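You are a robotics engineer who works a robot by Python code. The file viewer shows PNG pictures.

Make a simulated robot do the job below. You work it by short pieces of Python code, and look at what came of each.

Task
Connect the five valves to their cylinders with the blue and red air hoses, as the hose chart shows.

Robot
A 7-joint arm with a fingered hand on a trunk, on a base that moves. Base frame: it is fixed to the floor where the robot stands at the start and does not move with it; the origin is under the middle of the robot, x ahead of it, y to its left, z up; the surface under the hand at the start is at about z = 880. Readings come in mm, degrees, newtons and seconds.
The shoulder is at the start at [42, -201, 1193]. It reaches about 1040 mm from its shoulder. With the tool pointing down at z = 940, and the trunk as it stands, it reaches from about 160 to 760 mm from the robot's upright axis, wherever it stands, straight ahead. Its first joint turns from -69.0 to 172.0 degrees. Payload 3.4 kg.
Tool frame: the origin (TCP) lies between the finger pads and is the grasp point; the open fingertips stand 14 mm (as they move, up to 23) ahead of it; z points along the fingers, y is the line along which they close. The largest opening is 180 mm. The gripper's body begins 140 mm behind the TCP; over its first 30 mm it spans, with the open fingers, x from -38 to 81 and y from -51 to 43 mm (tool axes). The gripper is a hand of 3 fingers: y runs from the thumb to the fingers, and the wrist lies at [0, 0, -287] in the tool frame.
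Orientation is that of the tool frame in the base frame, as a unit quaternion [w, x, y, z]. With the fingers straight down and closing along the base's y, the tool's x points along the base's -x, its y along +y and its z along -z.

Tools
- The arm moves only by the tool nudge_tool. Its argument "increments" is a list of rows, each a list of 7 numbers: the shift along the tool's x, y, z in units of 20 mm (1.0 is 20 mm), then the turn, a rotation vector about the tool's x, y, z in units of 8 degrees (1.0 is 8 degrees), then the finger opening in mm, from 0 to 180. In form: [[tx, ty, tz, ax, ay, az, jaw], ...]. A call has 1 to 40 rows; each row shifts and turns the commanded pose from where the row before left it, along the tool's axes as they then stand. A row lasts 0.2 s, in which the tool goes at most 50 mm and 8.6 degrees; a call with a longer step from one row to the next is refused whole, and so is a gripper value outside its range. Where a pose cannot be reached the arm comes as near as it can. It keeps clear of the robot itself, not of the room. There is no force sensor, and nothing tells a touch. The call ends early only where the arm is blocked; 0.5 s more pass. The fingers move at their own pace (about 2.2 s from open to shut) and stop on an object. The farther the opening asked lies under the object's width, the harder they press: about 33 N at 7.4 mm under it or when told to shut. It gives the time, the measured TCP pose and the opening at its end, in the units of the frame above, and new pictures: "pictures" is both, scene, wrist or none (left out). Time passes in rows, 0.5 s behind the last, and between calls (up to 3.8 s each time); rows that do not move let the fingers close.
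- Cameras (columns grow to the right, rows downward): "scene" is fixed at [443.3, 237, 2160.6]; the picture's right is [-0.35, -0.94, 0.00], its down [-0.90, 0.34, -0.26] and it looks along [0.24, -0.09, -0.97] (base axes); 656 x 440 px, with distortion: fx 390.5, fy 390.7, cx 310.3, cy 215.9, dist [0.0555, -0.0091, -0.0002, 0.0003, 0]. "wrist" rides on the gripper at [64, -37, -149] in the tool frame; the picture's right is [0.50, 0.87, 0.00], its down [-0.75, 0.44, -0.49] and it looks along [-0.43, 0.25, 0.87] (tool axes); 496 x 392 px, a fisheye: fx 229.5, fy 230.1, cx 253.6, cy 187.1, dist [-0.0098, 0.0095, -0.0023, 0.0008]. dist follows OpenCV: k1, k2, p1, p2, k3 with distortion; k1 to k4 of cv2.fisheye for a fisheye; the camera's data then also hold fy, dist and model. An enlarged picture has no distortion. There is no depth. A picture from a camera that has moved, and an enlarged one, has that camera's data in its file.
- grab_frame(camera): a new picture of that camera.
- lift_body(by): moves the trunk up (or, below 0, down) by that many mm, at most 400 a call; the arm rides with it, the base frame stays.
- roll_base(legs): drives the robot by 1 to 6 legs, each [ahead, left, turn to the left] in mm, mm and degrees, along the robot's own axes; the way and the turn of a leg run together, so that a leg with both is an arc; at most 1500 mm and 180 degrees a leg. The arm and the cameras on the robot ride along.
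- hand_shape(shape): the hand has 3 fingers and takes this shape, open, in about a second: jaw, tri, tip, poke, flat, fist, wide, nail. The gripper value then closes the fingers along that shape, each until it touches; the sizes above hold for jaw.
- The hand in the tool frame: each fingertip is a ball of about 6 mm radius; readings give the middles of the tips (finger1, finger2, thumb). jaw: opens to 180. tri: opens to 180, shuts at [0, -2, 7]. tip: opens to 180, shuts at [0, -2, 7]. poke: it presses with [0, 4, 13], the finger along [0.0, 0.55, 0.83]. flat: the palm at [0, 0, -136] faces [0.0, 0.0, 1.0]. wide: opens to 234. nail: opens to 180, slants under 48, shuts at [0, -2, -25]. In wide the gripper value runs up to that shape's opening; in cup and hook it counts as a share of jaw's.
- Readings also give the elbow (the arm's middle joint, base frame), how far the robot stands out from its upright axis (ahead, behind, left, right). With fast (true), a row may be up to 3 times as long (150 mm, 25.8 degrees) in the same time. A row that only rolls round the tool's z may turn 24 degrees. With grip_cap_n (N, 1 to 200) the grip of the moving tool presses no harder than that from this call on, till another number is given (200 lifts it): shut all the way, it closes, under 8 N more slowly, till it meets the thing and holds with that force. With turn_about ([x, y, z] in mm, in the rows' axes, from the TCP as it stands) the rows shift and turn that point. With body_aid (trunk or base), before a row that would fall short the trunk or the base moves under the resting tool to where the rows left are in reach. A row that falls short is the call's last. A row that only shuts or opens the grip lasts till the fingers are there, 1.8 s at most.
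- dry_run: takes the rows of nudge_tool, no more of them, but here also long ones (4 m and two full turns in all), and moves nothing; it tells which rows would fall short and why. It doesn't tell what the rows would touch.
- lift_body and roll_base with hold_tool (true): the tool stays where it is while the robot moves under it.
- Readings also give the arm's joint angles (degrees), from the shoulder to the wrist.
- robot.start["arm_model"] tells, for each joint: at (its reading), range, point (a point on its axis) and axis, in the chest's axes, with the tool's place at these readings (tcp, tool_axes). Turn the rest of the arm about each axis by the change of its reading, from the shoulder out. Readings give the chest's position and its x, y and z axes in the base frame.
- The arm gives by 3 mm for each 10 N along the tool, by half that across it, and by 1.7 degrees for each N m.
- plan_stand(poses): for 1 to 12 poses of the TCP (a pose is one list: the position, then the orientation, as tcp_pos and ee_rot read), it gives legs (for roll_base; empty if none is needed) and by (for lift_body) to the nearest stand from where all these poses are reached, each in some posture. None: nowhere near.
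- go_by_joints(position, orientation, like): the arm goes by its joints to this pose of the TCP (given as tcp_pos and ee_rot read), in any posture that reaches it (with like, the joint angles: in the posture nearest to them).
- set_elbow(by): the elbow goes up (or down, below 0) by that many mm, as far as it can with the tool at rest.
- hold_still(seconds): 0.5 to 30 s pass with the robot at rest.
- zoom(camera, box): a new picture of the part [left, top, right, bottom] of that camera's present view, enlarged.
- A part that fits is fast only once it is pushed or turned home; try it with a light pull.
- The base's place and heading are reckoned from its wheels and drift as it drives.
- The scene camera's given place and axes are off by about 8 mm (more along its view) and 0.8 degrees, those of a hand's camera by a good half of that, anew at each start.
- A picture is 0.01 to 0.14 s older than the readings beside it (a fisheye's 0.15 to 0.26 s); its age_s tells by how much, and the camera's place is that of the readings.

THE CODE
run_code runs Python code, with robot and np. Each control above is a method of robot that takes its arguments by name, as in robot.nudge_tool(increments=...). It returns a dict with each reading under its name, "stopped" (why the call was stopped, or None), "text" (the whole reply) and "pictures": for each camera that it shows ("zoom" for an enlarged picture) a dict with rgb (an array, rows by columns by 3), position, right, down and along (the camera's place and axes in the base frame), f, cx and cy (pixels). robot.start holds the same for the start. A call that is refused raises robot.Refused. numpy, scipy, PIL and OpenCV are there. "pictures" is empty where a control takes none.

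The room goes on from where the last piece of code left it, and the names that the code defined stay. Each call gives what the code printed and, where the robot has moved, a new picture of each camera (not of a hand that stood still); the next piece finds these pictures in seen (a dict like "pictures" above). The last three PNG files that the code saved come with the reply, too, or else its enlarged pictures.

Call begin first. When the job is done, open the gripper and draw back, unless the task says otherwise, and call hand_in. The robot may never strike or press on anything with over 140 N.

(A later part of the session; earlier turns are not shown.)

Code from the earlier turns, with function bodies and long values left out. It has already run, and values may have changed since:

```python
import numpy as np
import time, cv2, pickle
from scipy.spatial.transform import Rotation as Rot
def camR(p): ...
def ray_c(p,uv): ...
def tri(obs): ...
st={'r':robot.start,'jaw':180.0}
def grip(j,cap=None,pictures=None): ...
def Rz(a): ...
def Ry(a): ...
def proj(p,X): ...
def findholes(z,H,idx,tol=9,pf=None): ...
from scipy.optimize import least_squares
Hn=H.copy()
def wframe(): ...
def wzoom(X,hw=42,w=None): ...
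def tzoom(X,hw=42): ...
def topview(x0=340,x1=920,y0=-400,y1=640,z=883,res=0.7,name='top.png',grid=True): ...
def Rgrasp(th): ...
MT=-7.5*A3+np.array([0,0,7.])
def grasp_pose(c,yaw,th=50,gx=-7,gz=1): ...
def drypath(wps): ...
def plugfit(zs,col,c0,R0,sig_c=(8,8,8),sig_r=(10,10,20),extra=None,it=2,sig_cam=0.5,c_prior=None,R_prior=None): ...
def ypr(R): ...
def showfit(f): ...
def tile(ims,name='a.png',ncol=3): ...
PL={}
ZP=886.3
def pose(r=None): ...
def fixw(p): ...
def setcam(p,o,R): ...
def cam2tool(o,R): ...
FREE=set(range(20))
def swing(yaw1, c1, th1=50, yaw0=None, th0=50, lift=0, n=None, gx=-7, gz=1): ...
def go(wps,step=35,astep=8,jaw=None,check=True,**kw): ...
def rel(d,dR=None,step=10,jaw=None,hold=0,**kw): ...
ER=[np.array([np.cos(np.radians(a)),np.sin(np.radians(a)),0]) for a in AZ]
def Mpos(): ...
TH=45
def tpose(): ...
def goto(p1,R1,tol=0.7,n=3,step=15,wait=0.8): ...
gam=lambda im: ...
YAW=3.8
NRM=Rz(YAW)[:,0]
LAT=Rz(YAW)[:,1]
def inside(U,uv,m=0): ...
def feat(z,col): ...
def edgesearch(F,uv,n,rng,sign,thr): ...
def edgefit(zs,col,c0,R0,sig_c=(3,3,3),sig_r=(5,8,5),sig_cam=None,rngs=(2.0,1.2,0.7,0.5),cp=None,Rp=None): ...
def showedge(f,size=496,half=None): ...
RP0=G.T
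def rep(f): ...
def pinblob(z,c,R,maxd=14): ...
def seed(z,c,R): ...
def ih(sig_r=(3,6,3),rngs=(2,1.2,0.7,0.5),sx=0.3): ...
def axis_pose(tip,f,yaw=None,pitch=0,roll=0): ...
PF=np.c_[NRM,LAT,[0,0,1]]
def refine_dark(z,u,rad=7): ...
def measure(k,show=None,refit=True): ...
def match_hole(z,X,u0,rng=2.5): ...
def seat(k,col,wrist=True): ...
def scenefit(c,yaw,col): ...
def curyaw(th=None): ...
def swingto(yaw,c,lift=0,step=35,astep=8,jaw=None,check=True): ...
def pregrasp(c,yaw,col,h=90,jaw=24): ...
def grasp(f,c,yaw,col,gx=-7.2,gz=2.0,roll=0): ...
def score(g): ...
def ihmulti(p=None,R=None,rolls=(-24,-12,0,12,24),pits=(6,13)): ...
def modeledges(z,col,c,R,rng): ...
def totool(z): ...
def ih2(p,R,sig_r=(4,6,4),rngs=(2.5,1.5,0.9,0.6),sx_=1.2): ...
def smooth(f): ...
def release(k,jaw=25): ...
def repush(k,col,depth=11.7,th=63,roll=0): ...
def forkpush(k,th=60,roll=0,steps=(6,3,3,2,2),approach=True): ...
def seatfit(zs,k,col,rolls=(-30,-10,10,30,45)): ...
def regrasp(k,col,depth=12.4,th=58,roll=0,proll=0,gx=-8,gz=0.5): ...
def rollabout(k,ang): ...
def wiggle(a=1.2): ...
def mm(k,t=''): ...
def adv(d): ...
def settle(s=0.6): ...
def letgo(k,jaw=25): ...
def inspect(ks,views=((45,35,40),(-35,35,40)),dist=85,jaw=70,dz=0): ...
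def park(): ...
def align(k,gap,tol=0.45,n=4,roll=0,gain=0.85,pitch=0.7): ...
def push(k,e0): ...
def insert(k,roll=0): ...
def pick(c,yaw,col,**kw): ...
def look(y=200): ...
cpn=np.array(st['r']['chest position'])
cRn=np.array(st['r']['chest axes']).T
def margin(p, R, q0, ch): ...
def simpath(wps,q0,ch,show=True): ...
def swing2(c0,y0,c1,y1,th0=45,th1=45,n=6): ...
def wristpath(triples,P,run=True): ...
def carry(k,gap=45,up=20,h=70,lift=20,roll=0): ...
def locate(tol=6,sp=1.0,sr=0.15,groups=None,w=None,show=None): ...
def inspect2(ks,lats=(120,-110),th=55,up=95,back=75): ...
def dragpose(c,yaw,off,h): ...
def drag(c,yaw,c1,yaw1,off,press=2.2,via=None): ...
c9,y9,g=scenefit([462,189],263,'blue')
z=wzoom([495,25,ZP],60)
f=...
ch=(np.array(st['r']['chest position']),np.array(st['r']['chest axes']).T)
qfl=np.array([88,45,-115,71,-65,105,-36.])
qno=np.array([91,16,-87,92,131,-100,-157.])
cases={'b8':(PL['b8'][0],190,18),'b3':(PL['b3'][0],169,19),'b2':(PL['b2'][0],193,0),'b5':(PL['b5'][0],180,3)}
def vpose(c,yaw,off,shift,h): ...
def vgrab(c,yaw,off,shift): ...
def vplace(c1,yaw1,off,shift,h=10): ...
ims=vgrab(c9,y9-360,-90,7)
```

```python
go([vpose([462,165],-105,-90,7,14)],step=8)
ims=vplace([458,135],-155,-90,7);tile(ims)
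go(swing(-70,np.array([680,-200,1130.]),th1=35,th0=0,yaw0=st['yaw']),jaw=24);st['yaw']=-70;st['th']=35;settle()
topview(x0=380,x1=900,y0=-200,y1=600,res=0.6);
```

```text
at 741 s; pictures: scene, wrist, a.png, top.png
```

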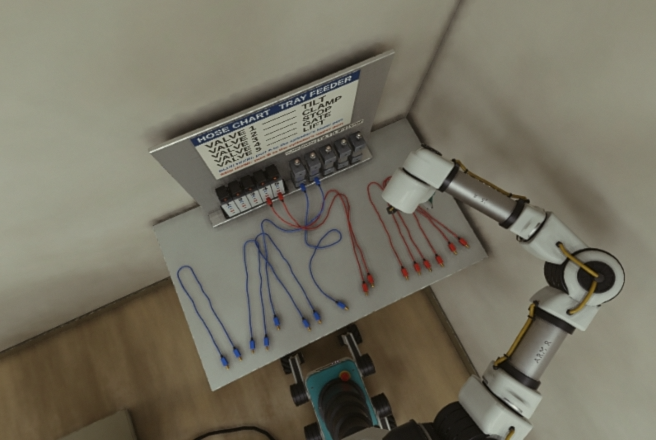

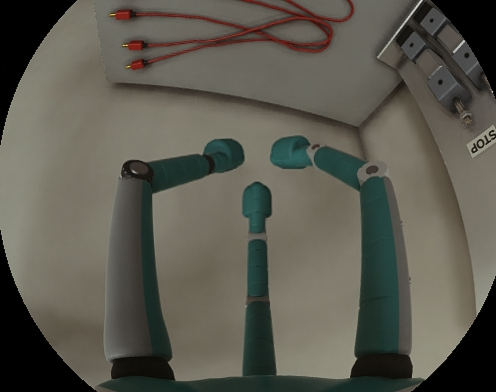

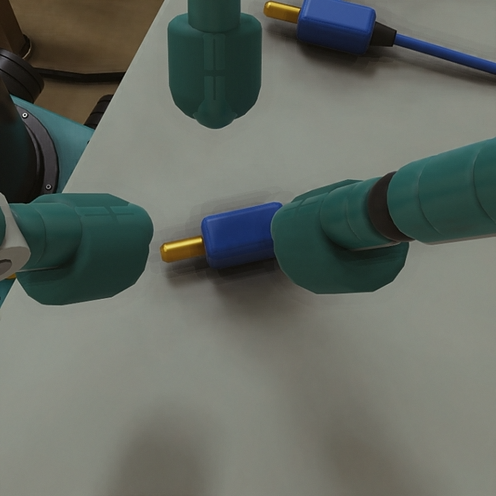

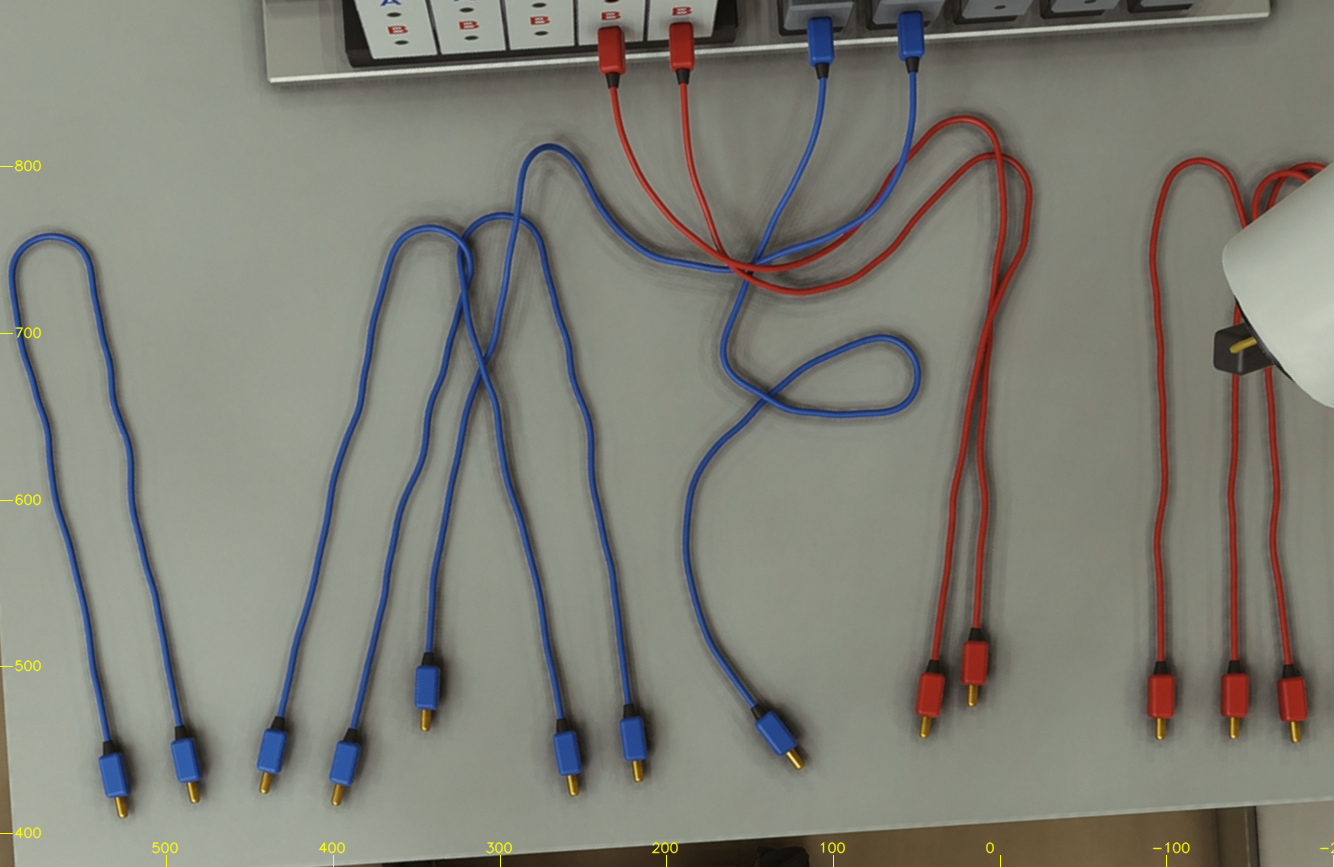

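```python
O0=Hn[4].copy();O0[2]=0     # panel frame origin: valve 5 face at floor level
def P2W(q): return O0+np.array(q,float)@PF.T
print(((Hn-O0)@PF)[[0,4,9,10,14]])
REF=[]
go(swing(YAW,np.array([740,60,1100.]),th1=60,th0=35,yaw0=-70),jaw=180);st['yaw']=YAW;st['th']=60
for yy,zz in [(0,1075),(110,1075),(220,1075),(310,1075),(220,1130),(60,1130)]:
    go([grasp_pose([735+(200-yy)*0.066,yy,zz],YAW,60)],step=25);settle(1.2);L=locate(tol=4,sp=0.8,sr=0.1);print(L['n'],round(L['rms'],2),L['d'],st['r']['joint angles'])
    zs=[]
    for box in ([165,90,345,270],[140,170,260,290],[255,170,375,290]):
        z=fixw(robot.zoom(camera='wrist',box=box)['pictures']['zoom']);zs.append(setcam(z,L['o'],L['R']))
    REF.append(zs)
def rect(z,d,l0,l1,z0,z1,res=0.4):
    ls=np.arange(l1,l0,-res);zs=np.arange(z1,z0,-res);Lg,Zg=np.meshgrid(ls,zs);P=P2W(np.stack([np.full_like(Lg,d),Lg,Zg],-1))
    c=(P-z['position'])@camR(z);u=(z['f']*c[...,0]/c[...,2]+z['cx']).astype(np.float32);v=(z['f']*c[...,1]/c[...,2]+z['cy']).astype(np.float32)
    return cv2.remap(z['rgb'],u,v,cv2.INTER_LINEAR)
tile([rect(zs[0],62,-340,220,900,1230,0.8) for zs in REF],ncol=2)
```

```text
[[   0.19  159.93  989.48]
 [   0.      0.    989.43]
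 [   0.09    0.01  944.42]
 [  -0.05  -80.04 1022.35]
 [   0.13 -288.25 1022.18]]
14 0.24 [-0.66  0.26 -0.32 -0.02 -0.01 -0.01] [118.9, 63.5, -123.4, 125.6, -147.0, 52.7, -156.2]
13 0.34 [-0.5   1.03 -0.88  0.1   0.06  0.01] [112.7, 46.3, -116.0, 126.8, -147.6, 67.0, -143.6]
15 0.12 [ 0.15  0.14  0.19 -0.05 -0.02 -0.  ] [108.0, 28.9, -110.0, 121.3, -145.0, 77.3, -137.3]
15 0.28 [-0.48 -0.35 -0.5   0.08  0.04  0.01] [105.7, 14.9, -106.1, 113.0, -142.0, 82.9, -135.1]
14 0.22 [ 0.23  0.29 -0.54 -0.09  0.06  0.08] [113.4, 29.7, -106.4, 121.0, -137.3, 77.4, -141.3]
15 0.21 [ 0.94  0.31 -0.32 -0.07 -0.03 -0.03] [118.3, 56.3, -113.6, 126.5, -138.9, 61.9, -156.3]
at 760 s; pictures: scene, wrist, a.png
```

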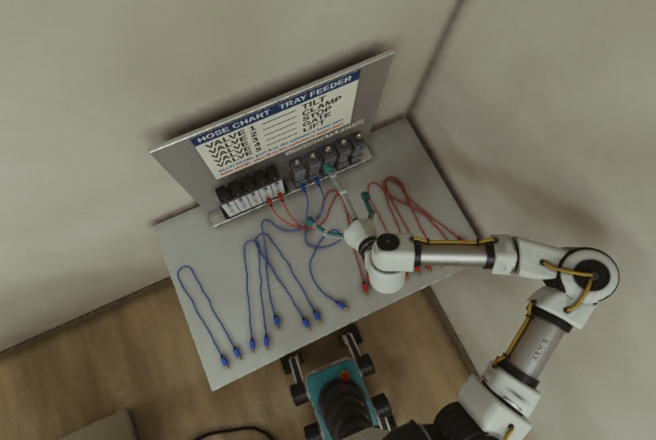

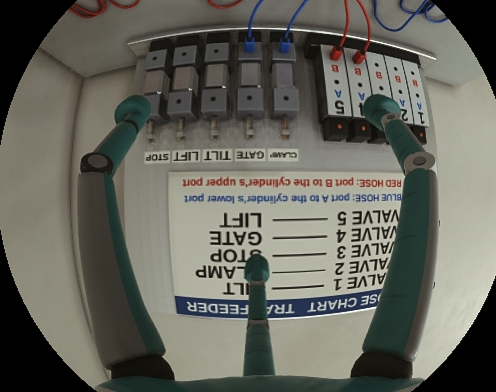

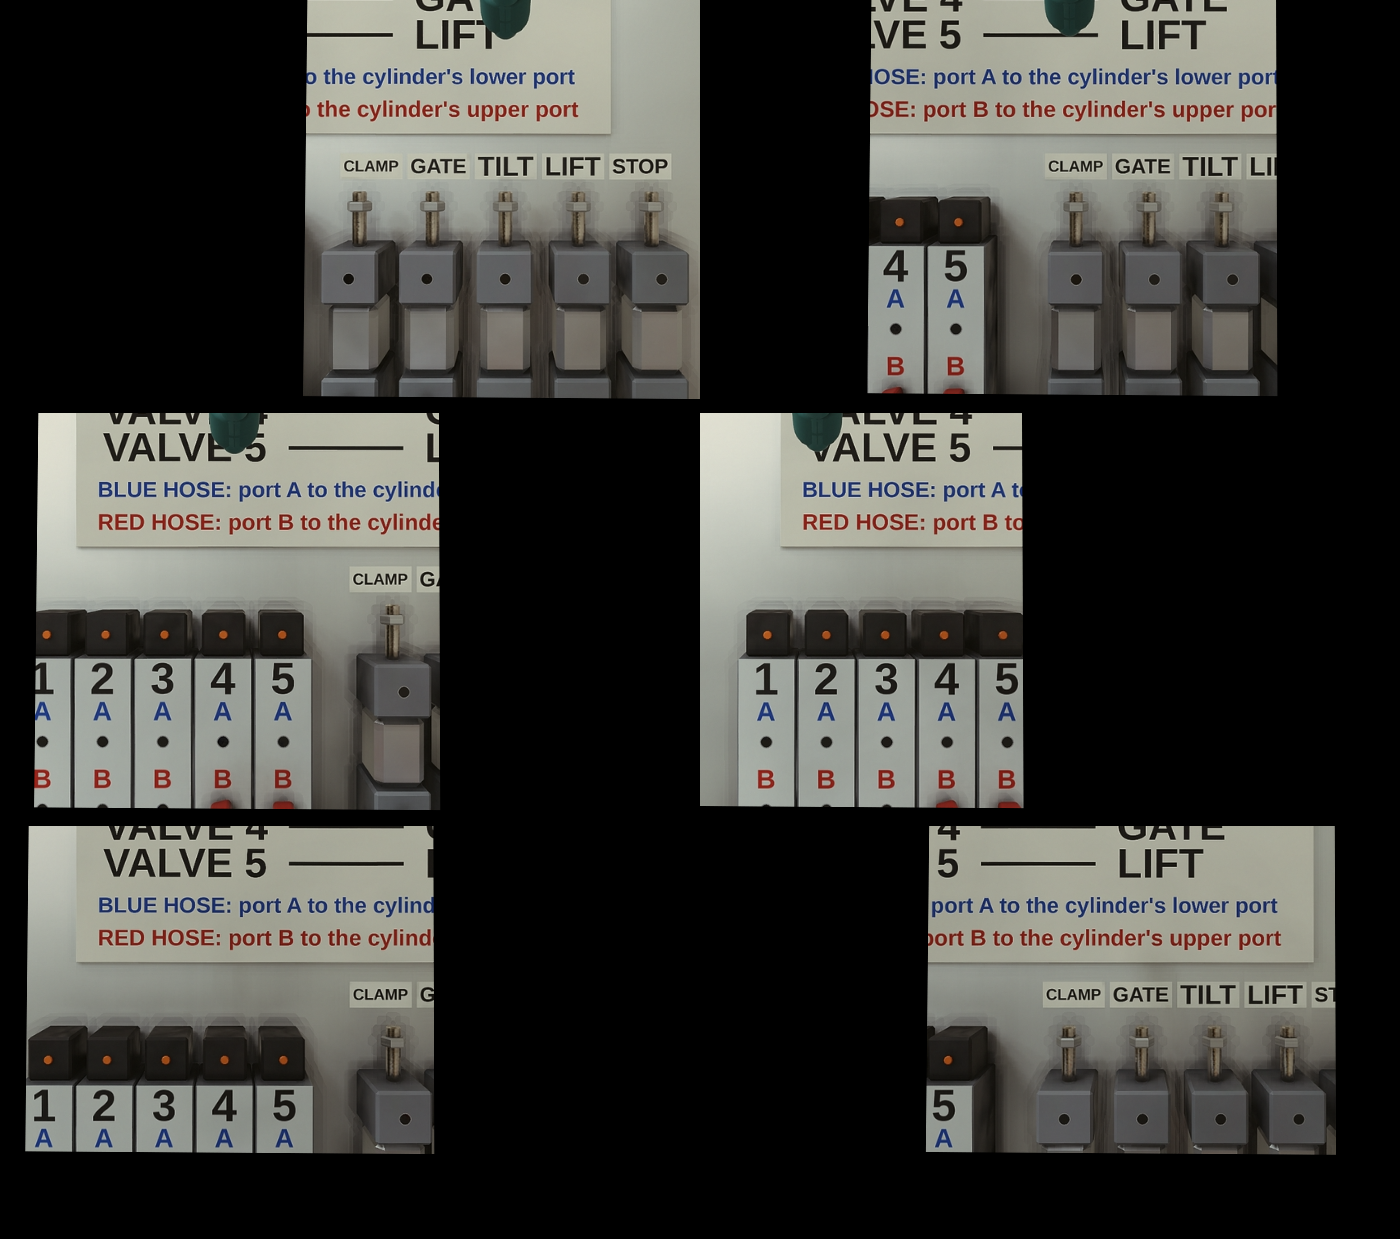

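```python
RES=0.35
def rectp(z,d,l,zz,hw,hh):
    nl,nz=int(hw/RES),int(hh/RES);Lg,Zg=np.meshgrid(l-np.arange(-nl,nl+1)*RES,zz-np.arange(-nz,nz+1)*RES);P=P2W(np.stack([np.full_like(Lg,d),Lg,Zg],-1))
    c=(P-z['position'])@camR(z);u=(z['f']*c[...,0]/c[...,2]+z['cx']).astype(np.float32);v=(z['f']*c[...,1]/c[...,2]+z['cy']).astype(np.float32)
    if u.min()<1 or v.min()<1 or u.max()>z['rgb'].shape[1]-2 or v.max()>z['rgb'].shape[0]-2: return None
    return cv2.GaussianBlur(cv2.remap(z['rgb'][...,1].astype(np.float32),u,v,cv2.INTER_LINEAR),(0,0),1.0)
def ncc(im,t):
    m=cv2.matchTemplate(im,t,cv2.TM_CCOEFF_NORMED);j,i=np.unravel_index(m.argmax(),m.shape)
    if not(0<j<m.shape[0]-1 and 0<i<m.shape[1]-1): return None,0
    pk=lambda a,b,c_:0.5*(a-c_)/(a-2*b+c_)
    return -RES*np.array([i+pk(*m[j,i-1:i+2])-(m.shape[1]-1)/2,j+pk(*m[j-1:j+2,i])-(m.shape[0]-1)/2]),float(m.max())
cand=[(l,1033,13,13,0) for l in (160,120,80,40,0)]+[(l,1010,10,9,0) for l in (160,120,80,40,0)]+[(l,1097,21,7.5,68) for l in (-80,-132,-184,-236,-288)]
cand+=[(l,zz,20,9,68) for zz in (1142,1168) for l in np.arange(122,-230,-43.)]+[(l,1202,18,14,68) for l in (118,80,35,-128,-160)]
LM=[]
for l,zz,hw,hh,d in cand:
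    vs=[zs[0] for zs in REF if rectp(zs[0],d,l,zz,hw+6,hh+6) is not None]
    if not vs: continue
    vs.sort(key=lambda z:abs((z['position']-P2W([d,l,zz]))@LAT));z0=vs[0];ok=[]
    for it in range(3):
        t=rectp(z0,d,l,zz,hw,hh);X=P2W([d,l,zz]);obs=[(z0['position'],(X-z0['position'])/np.linalg.norm(X-z0['position']))]
        for z in vs[1:]:
            im=rectp(z,d,l,zz,hw+5,hh+5)
            if im is None: continue
            s,q=ncc(im,t)
            if q>0.9: Y=P2W([d,l+s[0],zz+s[1]]);obs.append((z['position'],(Y-z['position'])/np.linalg.norm(Y-z['position'])))
        if len(obs)<2: break
        x,e=tri(obs);d=((x-O0)@PF)[0]
    LM.append(dict(l=l,z=zz,hw=hw,hh=hh,d=d,n=len(obs),z0=z0))
print([(int(m['l']),m['z'],round(m['d'],1),m['n']) for m in LM])
```

```text
[(160, 1033, 0, 1), (120, 1033, np.float64(0.5), 3), (80, 1033, np.float64(0.4), 3), (40, 1033, np.float64(0.5), 3), (0, 1033, np.float64(0.3), 3), (160, 1010, 0, 1), (120, 1010, np.float64(0.4), 2), (80, 1010, np.float64(0.4), 2), (40, 1010, np.float64(0.3), 3), (0, 1010, np.float64(0.3), 2), (-80, 1097, np.float64(50.0), 5), (-132, 1097, np.float64(50.1), 3), (-184, 1097, np.float64(50.2), 3), (-236, 1097, np.float64(50.5), 2), (-288, 1097, 68, 1), (122, 1142, 68, 1), (79, 1142, np.float64(48.7), 3), (36, 1142, np.float64(48.6), 4), (-7, 1142, np.float64(48.3), 4), (-50, 1142, np.float64(48.3), 4), (-93, 1142, np.float64(48.4), 5), (-136, 1142, np.float64(48.5), 3), (-179, 1142, np.float64(48.6), 3), (-222, 1142, np.float64(49.1), 2), (122, 1168, 68, 1), (79, 1168, np.float64(48.8), 3), (36, 1168, np.float64(48.6), 4), (-7, 1168, np.float64(48.3), 4), (-50, 1168, np.float64(48.3), 4), (-93, 1168, np.float64(48.4), 5), (-136, 1168, np.float64(48.5), 3), (-179, 1168, np.float64(48.6), 3), (-222, 1168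, np.float64(49.1), 2), (118, 1202, 68, 1), (80, 1202, 68, 1), (35, 1202, 68, 1), (-128, 1202, np.float64(48.2), 3), (-160, 1202, np.float64(48.7), 1)]
at 760 s; pictures: none, as the robot has not moved
```

```python
for m in LM:
    m['d']=0.4 if m['z']<1050 else (50.1 if m['z']<1100 else 48.5);m['t']=rectp(m['z0'],m['d'],m['l'],m['z'],m['hw'],m['hh']);m['X']=P2W([m['d'],m['l'],m['z']])
LM=[m for m in LM if m['t'] is not None]
def lmobs(w,tol=3.5):
    X=[];D_=[]
    for box in ([150,160,260,300],[255,160,365,300],[150,255,260,365],[255,255,365,365]):
        u=proj(w,np.array([m['X'] for m in LM]));ins=(u[:,0]>box[0]+8)&(u[:,0]<box[2]-8)&(u[:,1]>box[1]+4)&(u[:,1]<box[3]-4)
        if ins.sum()<1: continue
        z=fixw(robot.zoom(camera='wrist',box=box)['pictures']['zoom']);z=setcam(z,w['position'],camR(w))
        for m,i in zip(LM,ins):
            if not i: continue
            im=rectp(z,m['d'],m['l'],m['z'],m['hw']+tol,m['hh']+tol)
            if im is None: continue
            s,q=ncc(im,m['t'])
            if q>0.88:
                v=(P2W([m['d'],m['l']+s[0],m['z']+s[1]])-z['position'])@camR(z);X.append(m['X']);D_.append(v/np.linalg.norm(v))
    return X,D_
def locate(tol=6,sp=1.0,sr=0.15,groups=None,w=None,show=None,holes=True,marks=True):
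    w=w or wframe();obs={}
    for idx in (groups or ([0,1,2,5,6,7],[2,3,4,7,8,9],[10,11,12,15,16,17],[12,13,14,17,18,19])) if holes else []:
        idx=[i for i in idx if i in FREE]
        if not idx: continue
        u=proj(w,Hn[idx]);ok=(u[:,0]>40)&(u[:,0]<456)&(u[:,1]>10)&(u[:,1]<340)
        if ok.sum()<1: continue
        idx=[i for i,o in zip(idx,ok) if o];u=u[ok]
        hw=max(42,0.5*np.ptp(u,axis=0).max()+14)
        z=wzoom(Hn[idx],min(hw,110),w);fh=findholes(z,Hn,idx,tol=tol)
        for k,uv in fh.items(): obs.setdefault(k,[]).append(ray_c(z,uv)[0])
    ks=sorted(obs);X=[Hn[k] for k in ks];D_=[np.mean(obs[k],0) for k in ks];sg=[0.0004]*len(ks)
    if marks:
        a,b=lmobs(w,max(3.5,tol*0.8));X+=a;D_+=b;sg+=[0.0008]*len(a)
    if not X: return dict(o=w['position'],R=camR(w),n=0,w=w,ks=[],rms=0,d=np.zeros(6))
    X=np.array(X);D_=np.array(D_);D_/=np.linalg.norm(D_,axis=1)[:,None];sg=np.array(sg)[:,None]
    def un(x): return w['position']+x[:3],Rot.from_rotvec(np.radians(x[3:])).as_matrix()@camR(w)
    while True:
        def res(x):
            o,R=un(x);v=(X-o)@R;v/=np.linalg.norm(v,axis=1)[:,None]
            return np.r_[((v-D_)/sg).ravel(),x[:3]/sp,x[3:]/sr]
        s=least_squares(res,np.zeros(6));s=least_squares(res,s.x,loss='soft_l1',f_scale=1.0)
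        e=np.linalg.norm(s.fun[:-6].reshape(-1,3),axis=1)
        if e.max()<2.2 or len(X)<=2: break
        k=np.arange(len(X))!=e.argmax();X,D_,sg=X[k],D_[k],sg[k]
    o,R=un(s.x)
    return dict(o=o,R=R,n=(int((sg<0.0005).sum()),int((sg>0.0005).sum())),ks=ks,w=w,rms=float(np.sqrt(np.mean(s.fun[:-6]**2))),d=s.x)
for k,up in [(13,0),(1,0)]:
    go([grasp_pose(Hn[k]-45*NRM+[0,0,up+15],YAW,60)],step=25,jaw=20) if k==13 else go([grasp_pose([760,100,1060],YAW,60),grasp_pose(Hn[k]-45*NRM+[0,0,20],YAW,60)],step=25)
    settle(1);w=wframe()
    for kw in (dict(marks=False),dict(holes=False),{}):
        L=locate(tol=4,sp=0.8,sr=0.1,w=w,**kw);p,R=cam2tool(L['o'],L['R']);print(k,kw,L['n'],round(L['rms'],2),(p+R@MT+33*NRM-Hn[k])@PF)
```

```text
13 {'marks': False} (7, 0) 0.29 [-19.29  -0.1   16.23]
13 {'holes': False} (0, 10) 0.24 [-19.15  -0.15  16.11]
13 {} (7, 10) 0.31 [-19.16  -0.12  16.27]
1 {'marks': False} (9, 0) 0.1 [-18.34   2.06  19.72]
1 {'holes': False} (0, 10) 0.18 [-18.23   2.09  19.81]
1 {} (9, 10) 0.17 [-18.39   2.04  19.74]
at 768 s; pictures: scene, wrist, 1897_zoom.png, 1898_zoom.png, 1899_zoom.png
```

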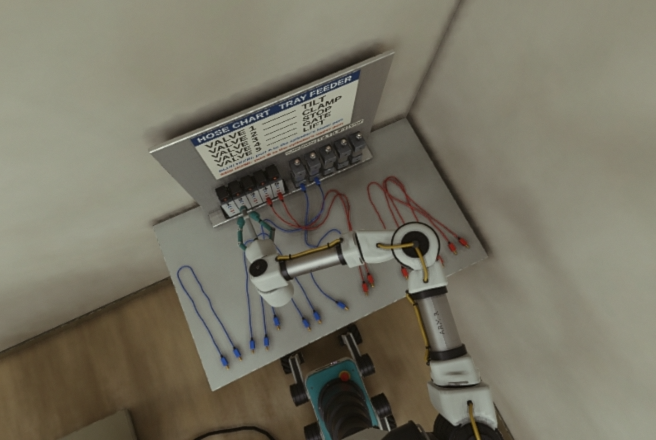

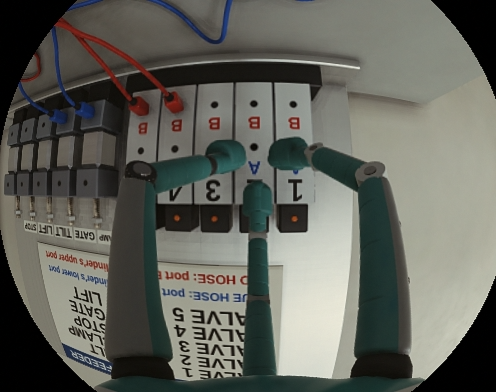

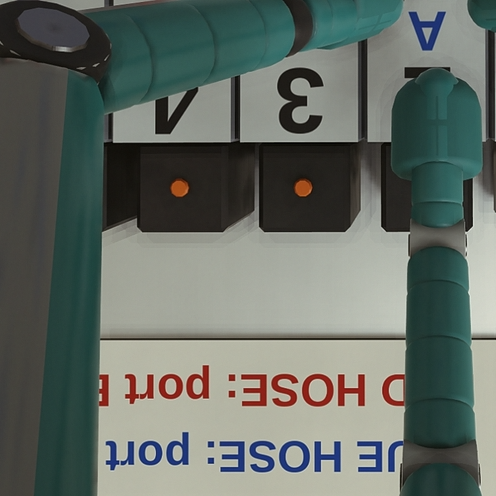

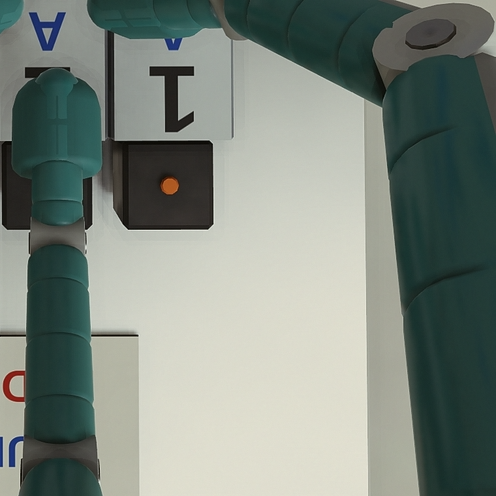

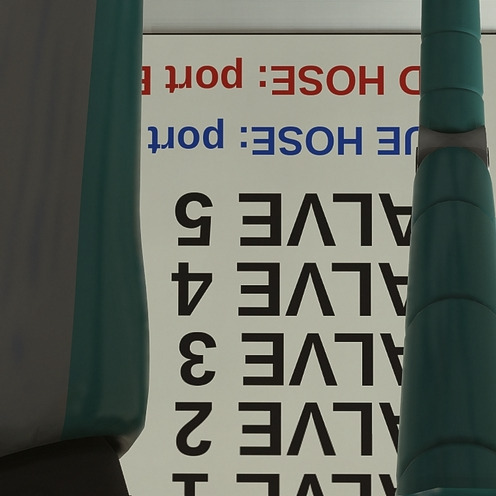

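```python
def safe():
    p,R=pose();M=p+R@MT
    if M[0]>700 and M[2]<1085:
        go([(p+[min(0,760-M[0]),0,max(0,1090-M[2])],R)],step=20,jaw=24)
def pathcheck(c,yaw,k,roll=0):
    wps=swing(yaw,np.r_[c[0],c[1],ZP+90],th1=TH,th0=TH,yaw0=curyaw())+[grasp_pose(np.r_[c[0],c[1],ZP],yaw,TH)]
    wps+=swing2(np.r_[c[0],c[1],ZP+82],yaw,Hn[k]-96*NRM+[0,0,45],YAW,45,55,n=8)
    for pit in (10,19): wps.append(axis_pose(Hn[k]+13*NRM,dict(c=MT-RP0@Ry(pit)@np.array([-7.6,-0.7,2]),R=RP0@Ry(pit)),roll=roll))
    return drypath(wps)
safe();settle()
print(pathcheck([457,219],-171,17,0));print(pathcheck([457,219],-171,17,12))
```

```text
every row is in reach
every row is in reach
at 771 s; pictures: scene, wrist
```

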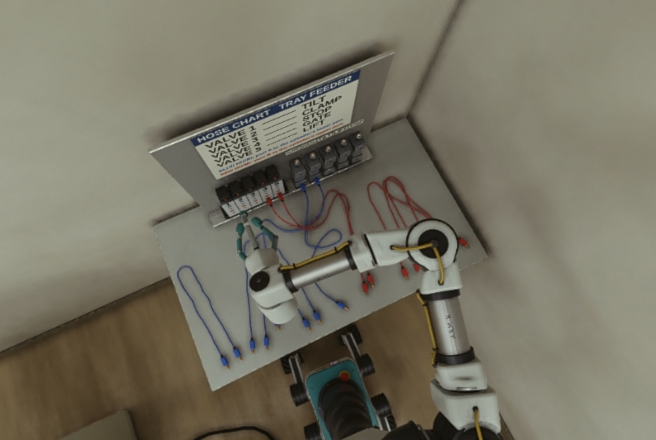

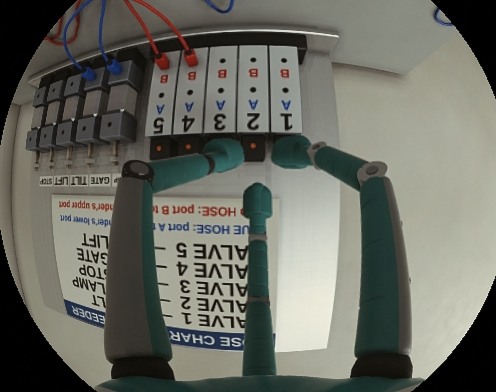

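```python
ims=pick([457,219],-171,'blue');tile(ims)
```

```text
scene fit [456.94 220.38 886.3 ] -172.1 0.96 154
wrist fit [ 3.76  0.96 -0.45] [-0.01  0.24  0.12] 0.84 [{'body': 111, 'pin': 13, 'base': 19, 'hose': 28}] [89.1, 16.1, -119.5, 74.6, -50.6, 93.2, -18.3]
above: M [-10.53   0.63  15.52] z 14.3 0.82
down 1.5912865670541123 1.8465350453969904 [[15.5, 8.9, 7.3], [-15.1, 9.6, 7.1], [0.5, -17.5, 6.9]]
held 14.6 [[12.3, 4.9, 6.2], [-1.9, 3.3, 3.9], [0.0, -12.5, 6.1]]
{'M_in_plug': array([-7.86, -0.58,  1.12]), 'ypr': array([  2.06, -12.81,  -2.9 ]), 'tip': array([32.72,  1.7 , -8.62]), 'inl': 0.91, 'sd': array([0.18, 0.22, 0.31, 1.24, 0.42, 0.73]), 'n': [{'body': 15, 'base': 21, 'hose': 32}]}
at 788 s; pictures: scene, wrist, a.png
```

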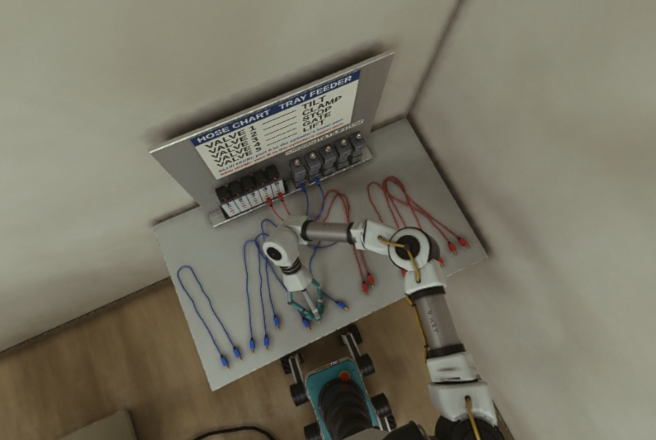

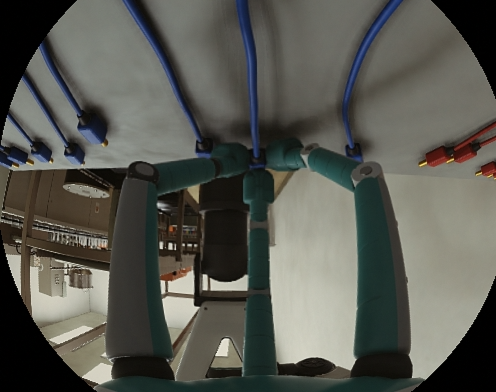

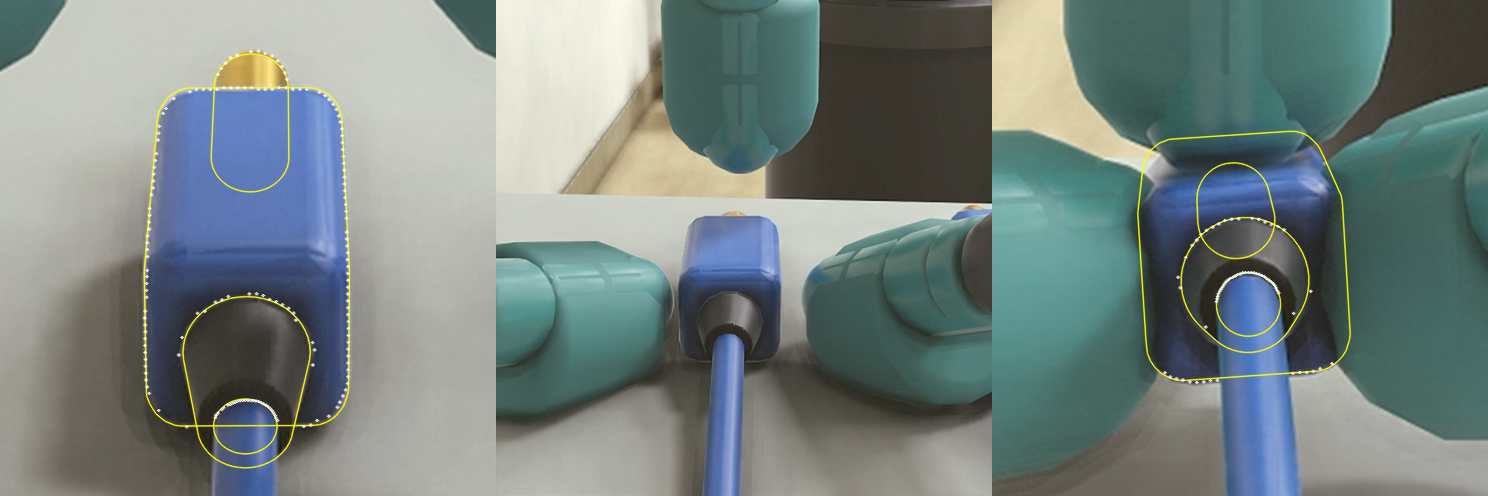

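```python
f=carry(17);ok,ims=insert(17);print(ok);tile(showedge(f,400)+ims,ncol=5)
```

```text
[[10.0, 5.5, 6.4], [-4.1, 3.1, 5.4], [0.0, -12.5, 6.1]] [103.7, 51.3, -125.8, 111.0, -162.0, 46.9, -141.7] [390.0, -241.5, 1341.5]
multi 55 {'M_in_plug': array([-7.61, -1.31,  0.86]), 'ypr': array([  0.35, -15.89,  -5.11]), 'tip': array([ 32.05,   1.42, -10.14]), 'inl': 0.88, 'sd': array([0.17, 0.17, 0.28, 1.96, 0.47, 0.55]), 'n': [{'body': 14, 'base': 39, 'hose': 32}]}
  tip [-45.83   1.45  19.83] y/p [-0.91 -2.67] | nh (10, 16) rms 0.27 d [ 0.32 -0.46 -0.39] | inhand [ -0.92 -15.83  -6.19] M [-7.56 -1.08  0.84] inl 0.83 [[16, 37, 32], [4, 14, 18]] pin 14
  tip [-12.8   -1.22  -0.92] y/p [0.11 0.5 ] | nh (4, 13) rms 0.27 d [-1.66  0.04 -1.32] | inhand [ -0.96 -16.02  -5.19] M [-7.67 -1.18  0.76] inl 0.91 [[15, 37, 30], [3, 11, 24]] pin 11
  tip [-12.34   0.63   0.82] y/p [0.45 1.87] | nh (5, 15) rms 0.23 d [ 0.83  0.41 -0.47] | inhand [ -0.62 -14.68  -3.59] M [-7.53 -1.23  0.69] inl 0.91 [[15, 37, 32], [2, 13, 21]] pin 13
aligned [-12.32   0.53   0.53] [0.45 0.34]
  tip [-12.23   0.54   1.01] y/p [0.31 2.13] | nh (5, 15) rms 0.23 d [ 0.84  0.41 -0.48] | inhand [ -0.76 -14.43  -3.11] M [-7.62 -1.2   0.66] inl 0.94 [[17, 34, 31], [3, 11, 20]] pin 11
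  tip [-2.62 -0.25 -1.13] y/p [0.   0.64] | nh (4, 8) rms 0.18 d [ 0.33 -0.13 -0.39] | inhand [ -0.22 -15.05  -2.91] M [-7.52 -1.23  0.7 ] inl 0.89 [[17, 31, 31], [3, 7, 22]] pin 7
  tip [-3.1  -0.04  0.84] y/p [-0.44  1.46] | nh (4, 9) rms 0.19 d [-0.38  0.36 -1.05] | inhand [ -0.72 -14.26  -2.16] M [-7.3  -1.16  0.64] inl 0.97 [[14, 31, 29], [3, 8, 19]] pin 8
  tip [-2.22  0.06 -0.37] y/p [-0.69  0.58] | nh (4, 8) rms 0.19 d [-0.94  0.01  0.48] | inhand [ -0.96 -15.13  -2.83] M [-7.72 -1.17  0.72] inl 0.88 [[19, 35, 32], [1, 8, 23]] pin 8
aligned [-2.22 -0.04  0.16] [-0.69  0.19]
  tip [ 4.45  0.08 -0.01] y/p [-0.79  2.31] | nh (4, 8) rms 0.21 d [0.47 0.71 0.26] | inhand [ -1.11 -13.42  -3.01] M [-7.05 -1.18  0.99] inl 0.92 [[13, 32, 32], [4, 5, 21]] pin 5
    entered cmd 6.5 M [-28.63  -0.6   -0.3 ]
   rear offset [ 0.52 -1.28]
  tip [10.35  1.17 -0.08] y/p [2.07 0.31] | nh (4, 7) rms 0.20 d [-0.81  0.49 -1.35] | inhand [  1.69 -15.12  -1.27] M [-5.75 -1.03  1.36] inl 0.90 [[14, 35, 30], [3, 1, 22]] pin 1
    pushed cmd 19.0 M [-21.35  -0.96   1.14]
  tip [12.39  0.35 -0.25] y/p [ 0.54 -0.65] | nh (4, 7) rms 0.18 d [1.36 0.7  0.47] | inhand [  0.11 -16.1   -1.7 ] M [-6.19 -1.04  1.23] inl 0.91 [[11, 36, 31], [2, 20]] pin 0
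    wiggled cmd 19.0 M [-19.77  -0.96   1.38]
  tip [14.57  1.08 -0.31] y/p [ 1.38 -0.66] | nh (3, 7) rms 0.24 d [-1.18  0.83 -1.77] | inhand [  0.98 -16.13  -1.12] M [-6.31 -1.08  1.42] inl 0.93 [[14, 37, 29], [3, 23]] pin 0
    wiggled cmd 20.8 M [-17.69  -0.75   1.51]
  tip [14.3   0.83 -0.06] y/p [ 1.32 -0.05] | nh (4, 7) rms 0.21 d [-0.27  0.36 -0.01] | inhand [  0.97 -15.78  -1.04] M [-7.36 -1.39  1.06] inl 0.93 [[14, 39, 30], [2, 17]] pin 0
    pulled cmd 13.1 M [-19.02  -1.3    1.06]
True
at 829 s; pictures: scene, wrist, a.png
```

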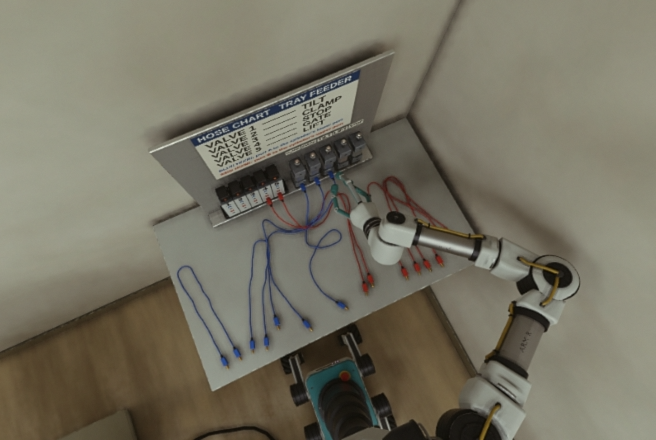

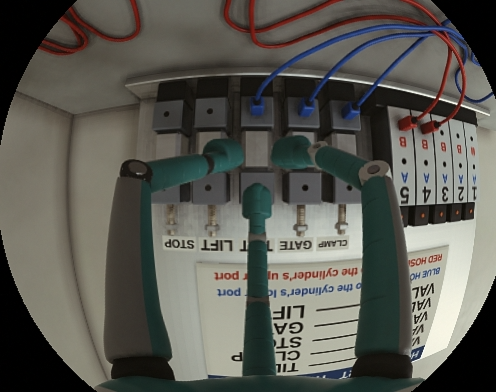

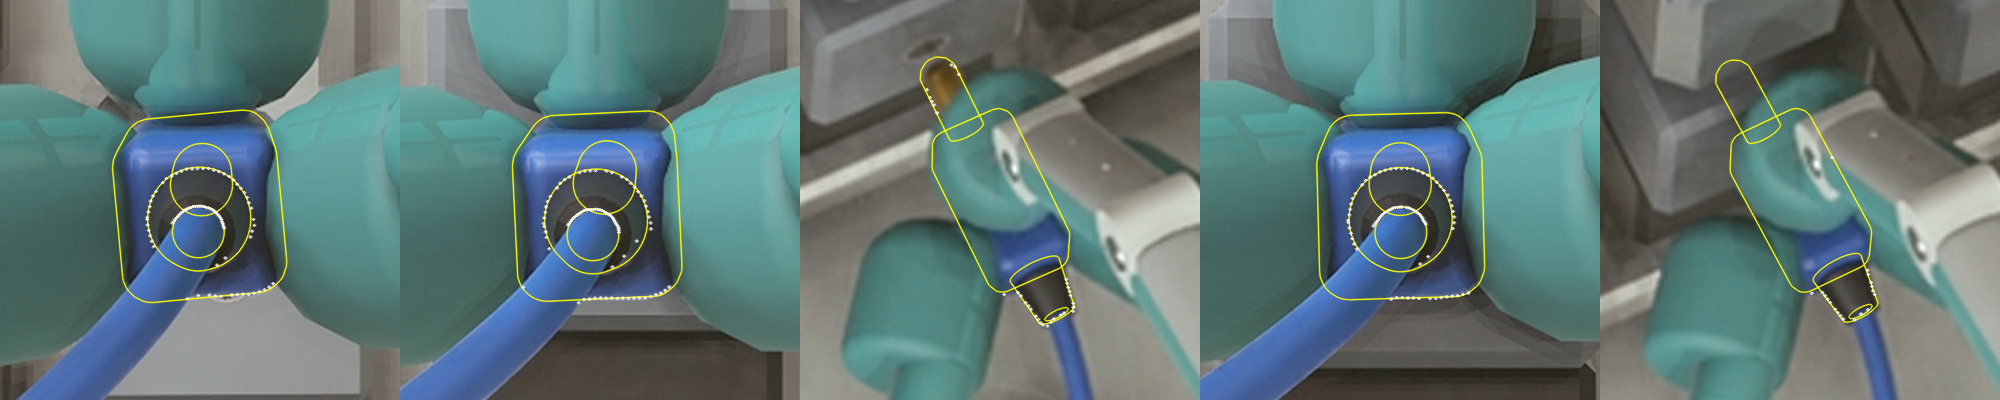

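```python
safe();settle()
topview(x0=380,x1=900,y0=-50,y1=620,res=0.6)
print(pathcheck(PL['b3'][0],169-360,4,0));print(pathcheck(PL['b4'][0],169-360,18,0));print(pathcheck(PL['b2'][0],193-360,2,0))
```

```text
every row is in reach
every row is in reach
would fall short: row 9, 10, 11, 12, 13, 14 (row 9: joint 2, 6 at its end (1 is at the shoulder); short by 23.0 mm and 4.0 degrees; another posture of the arm reaches the last pose; with body_aid the robot looks for a place from which the rows are in reach)
at 831 s; pictures: scene, wrist, top.png
```

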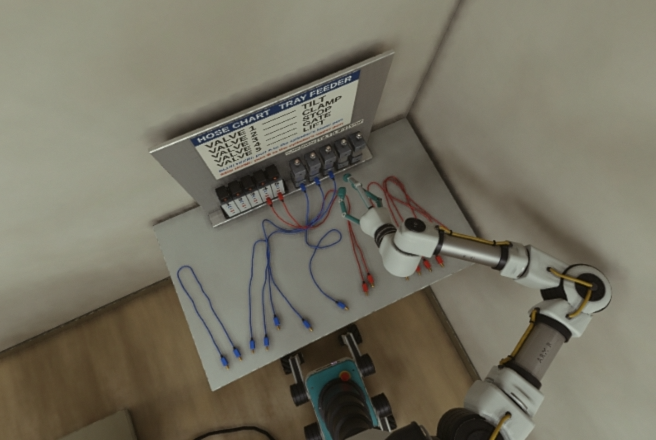

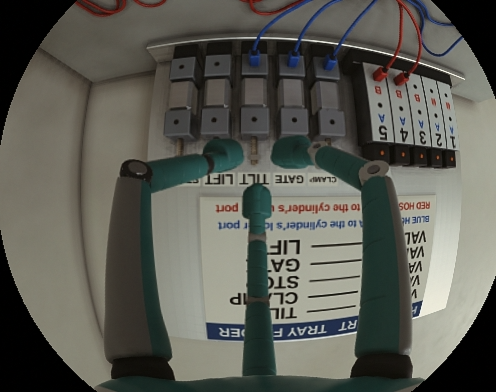

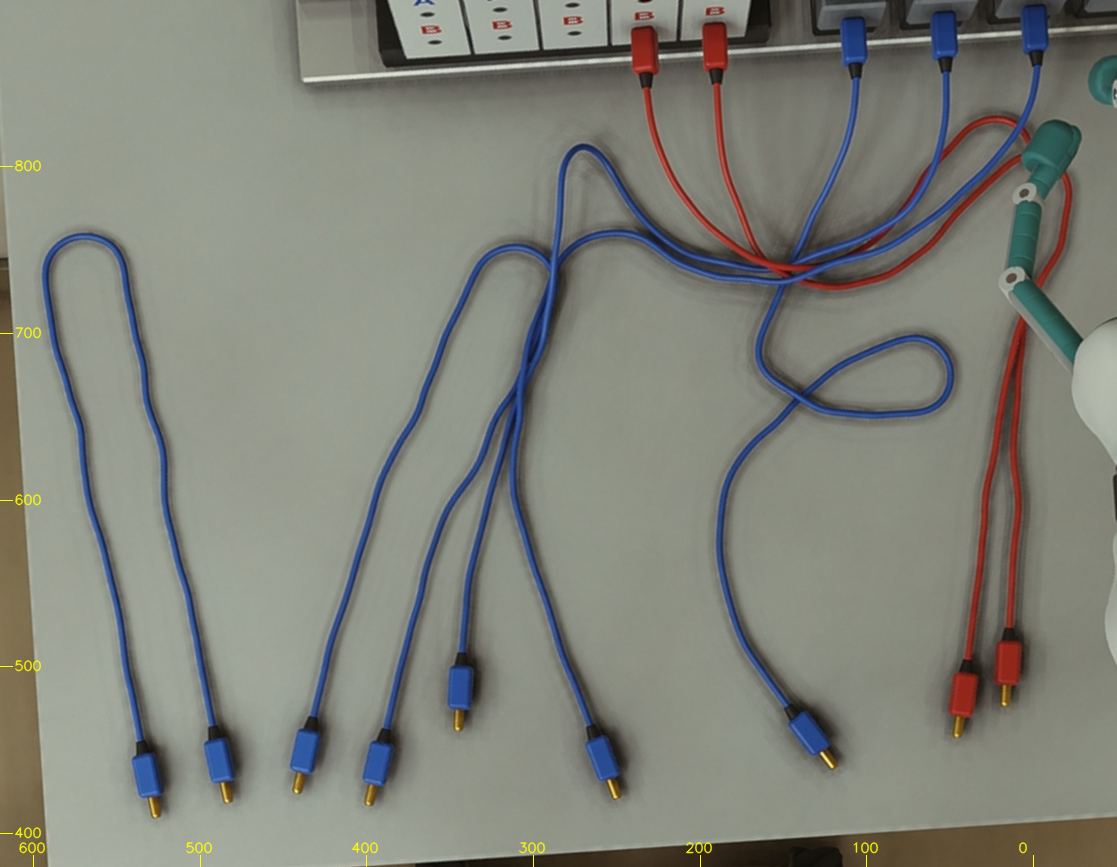

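```python
ims=pick([450,437],169-360,'blue');tile(ims)
```

```text
scene fit [449.64 436.49 886.3 ] -191.3 0.85 176
wrist fit [ 3.94  1.63 -0.65] [-1.05  0.3   0.03] 0.81 [{'body': 113, 'pin': 11, 'base': 25, 'hose': 29}] [82.9, -2.2, -114.3, 59.2, -41.4, 83.6, 1.3]
above: M [-9.15  0.87 14.87] z 13.9 0.83
down 2.918543561120373 2.0457985973667974 [[16.2, 10.2, 8.4], [-17.0, 9.3, 6.7], [0.0, -17.7, 7.0]]
held 16.0 [[9.5, 6.6, 6.7], [-2.1, 1.2, 3.4], [0.4, -10.6, 4.8]]
{'M_in_plug': array([-7.74, -1.8 ,  0.44]), 'ypr': array([ 0.26,  7.26, -0.22]), 'tip': array([33.52,  1.96,  3.82]), 'inl': 0.62, 'sd': array([0.28, 0.21, 0.34, 2.29, 1.05, 0.94]), 'n': [{'body': 8, 'base': 19, 'hose': 5}]}
at 850 s; pictures: scene, wrist, a.png
```

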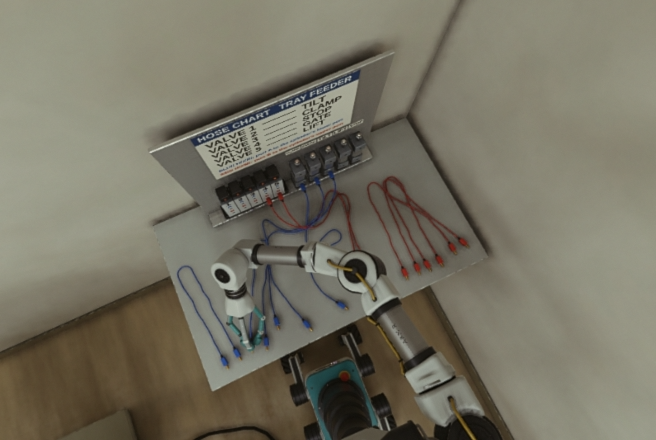

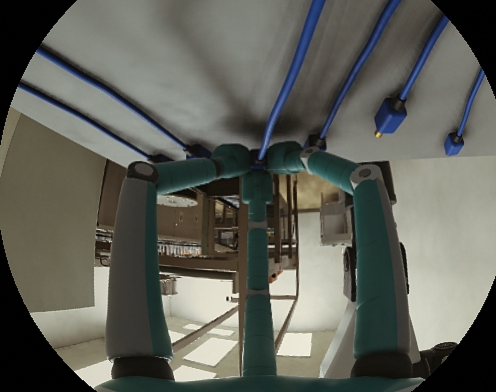

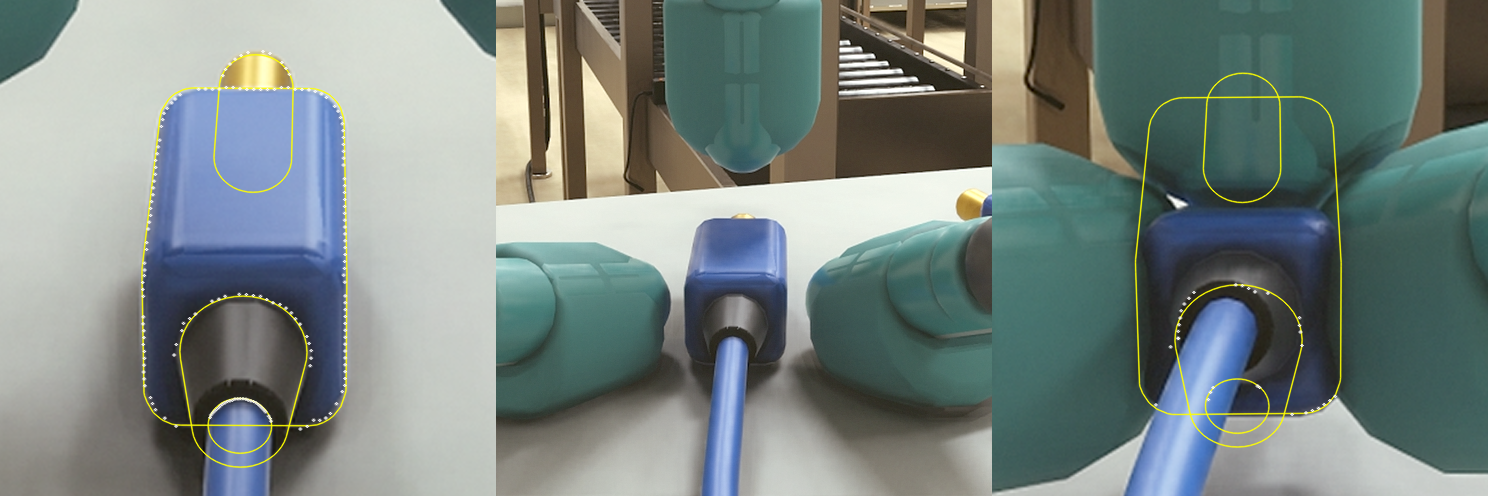

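```python
f=carry(4,roll=-8);p,R,f2,e,a=measure(4);tile(showedge(f)+showedge(f2))
```

```text
[[9.7, 7.6, 7.0], [-4.4, 2.4, 5.8], [0.4, -12.2, 5.8]] [115.7, 15.9, -131.5, 108.6, -143.2, 63.8, -129.6] [480.8, -36.9, 1438.5]
multi 55 {'M_in_plug': array([-7.57, -1.15,  0.88]), 'ypr': array([ -2.12, -15.72,  -4.11]), 'tip': array([ 32.07,  -0.1 , -10.02]), 'inl': 0.99, 'sd': array([0.17, 0.17, 0.28, 2.18, 0.48, 0.55]), 'n': [{'body': 14, 'base': 32, 'hose': 31}]}
  tip [-45.8   -0.78  21.13] y/p [-2.66 -2.45] | nh (9, 17) rms 0.18 d [ 0.68  0.13 -0.43] | inhand [ -2.48 -15.81  -5.34] M [-6.92 -1.06  0.81] inl 0.85 [[16, 40, 30], [1, 11, 11]] pin 11
at 861 s; pictures: scene, wrist, a.png
```

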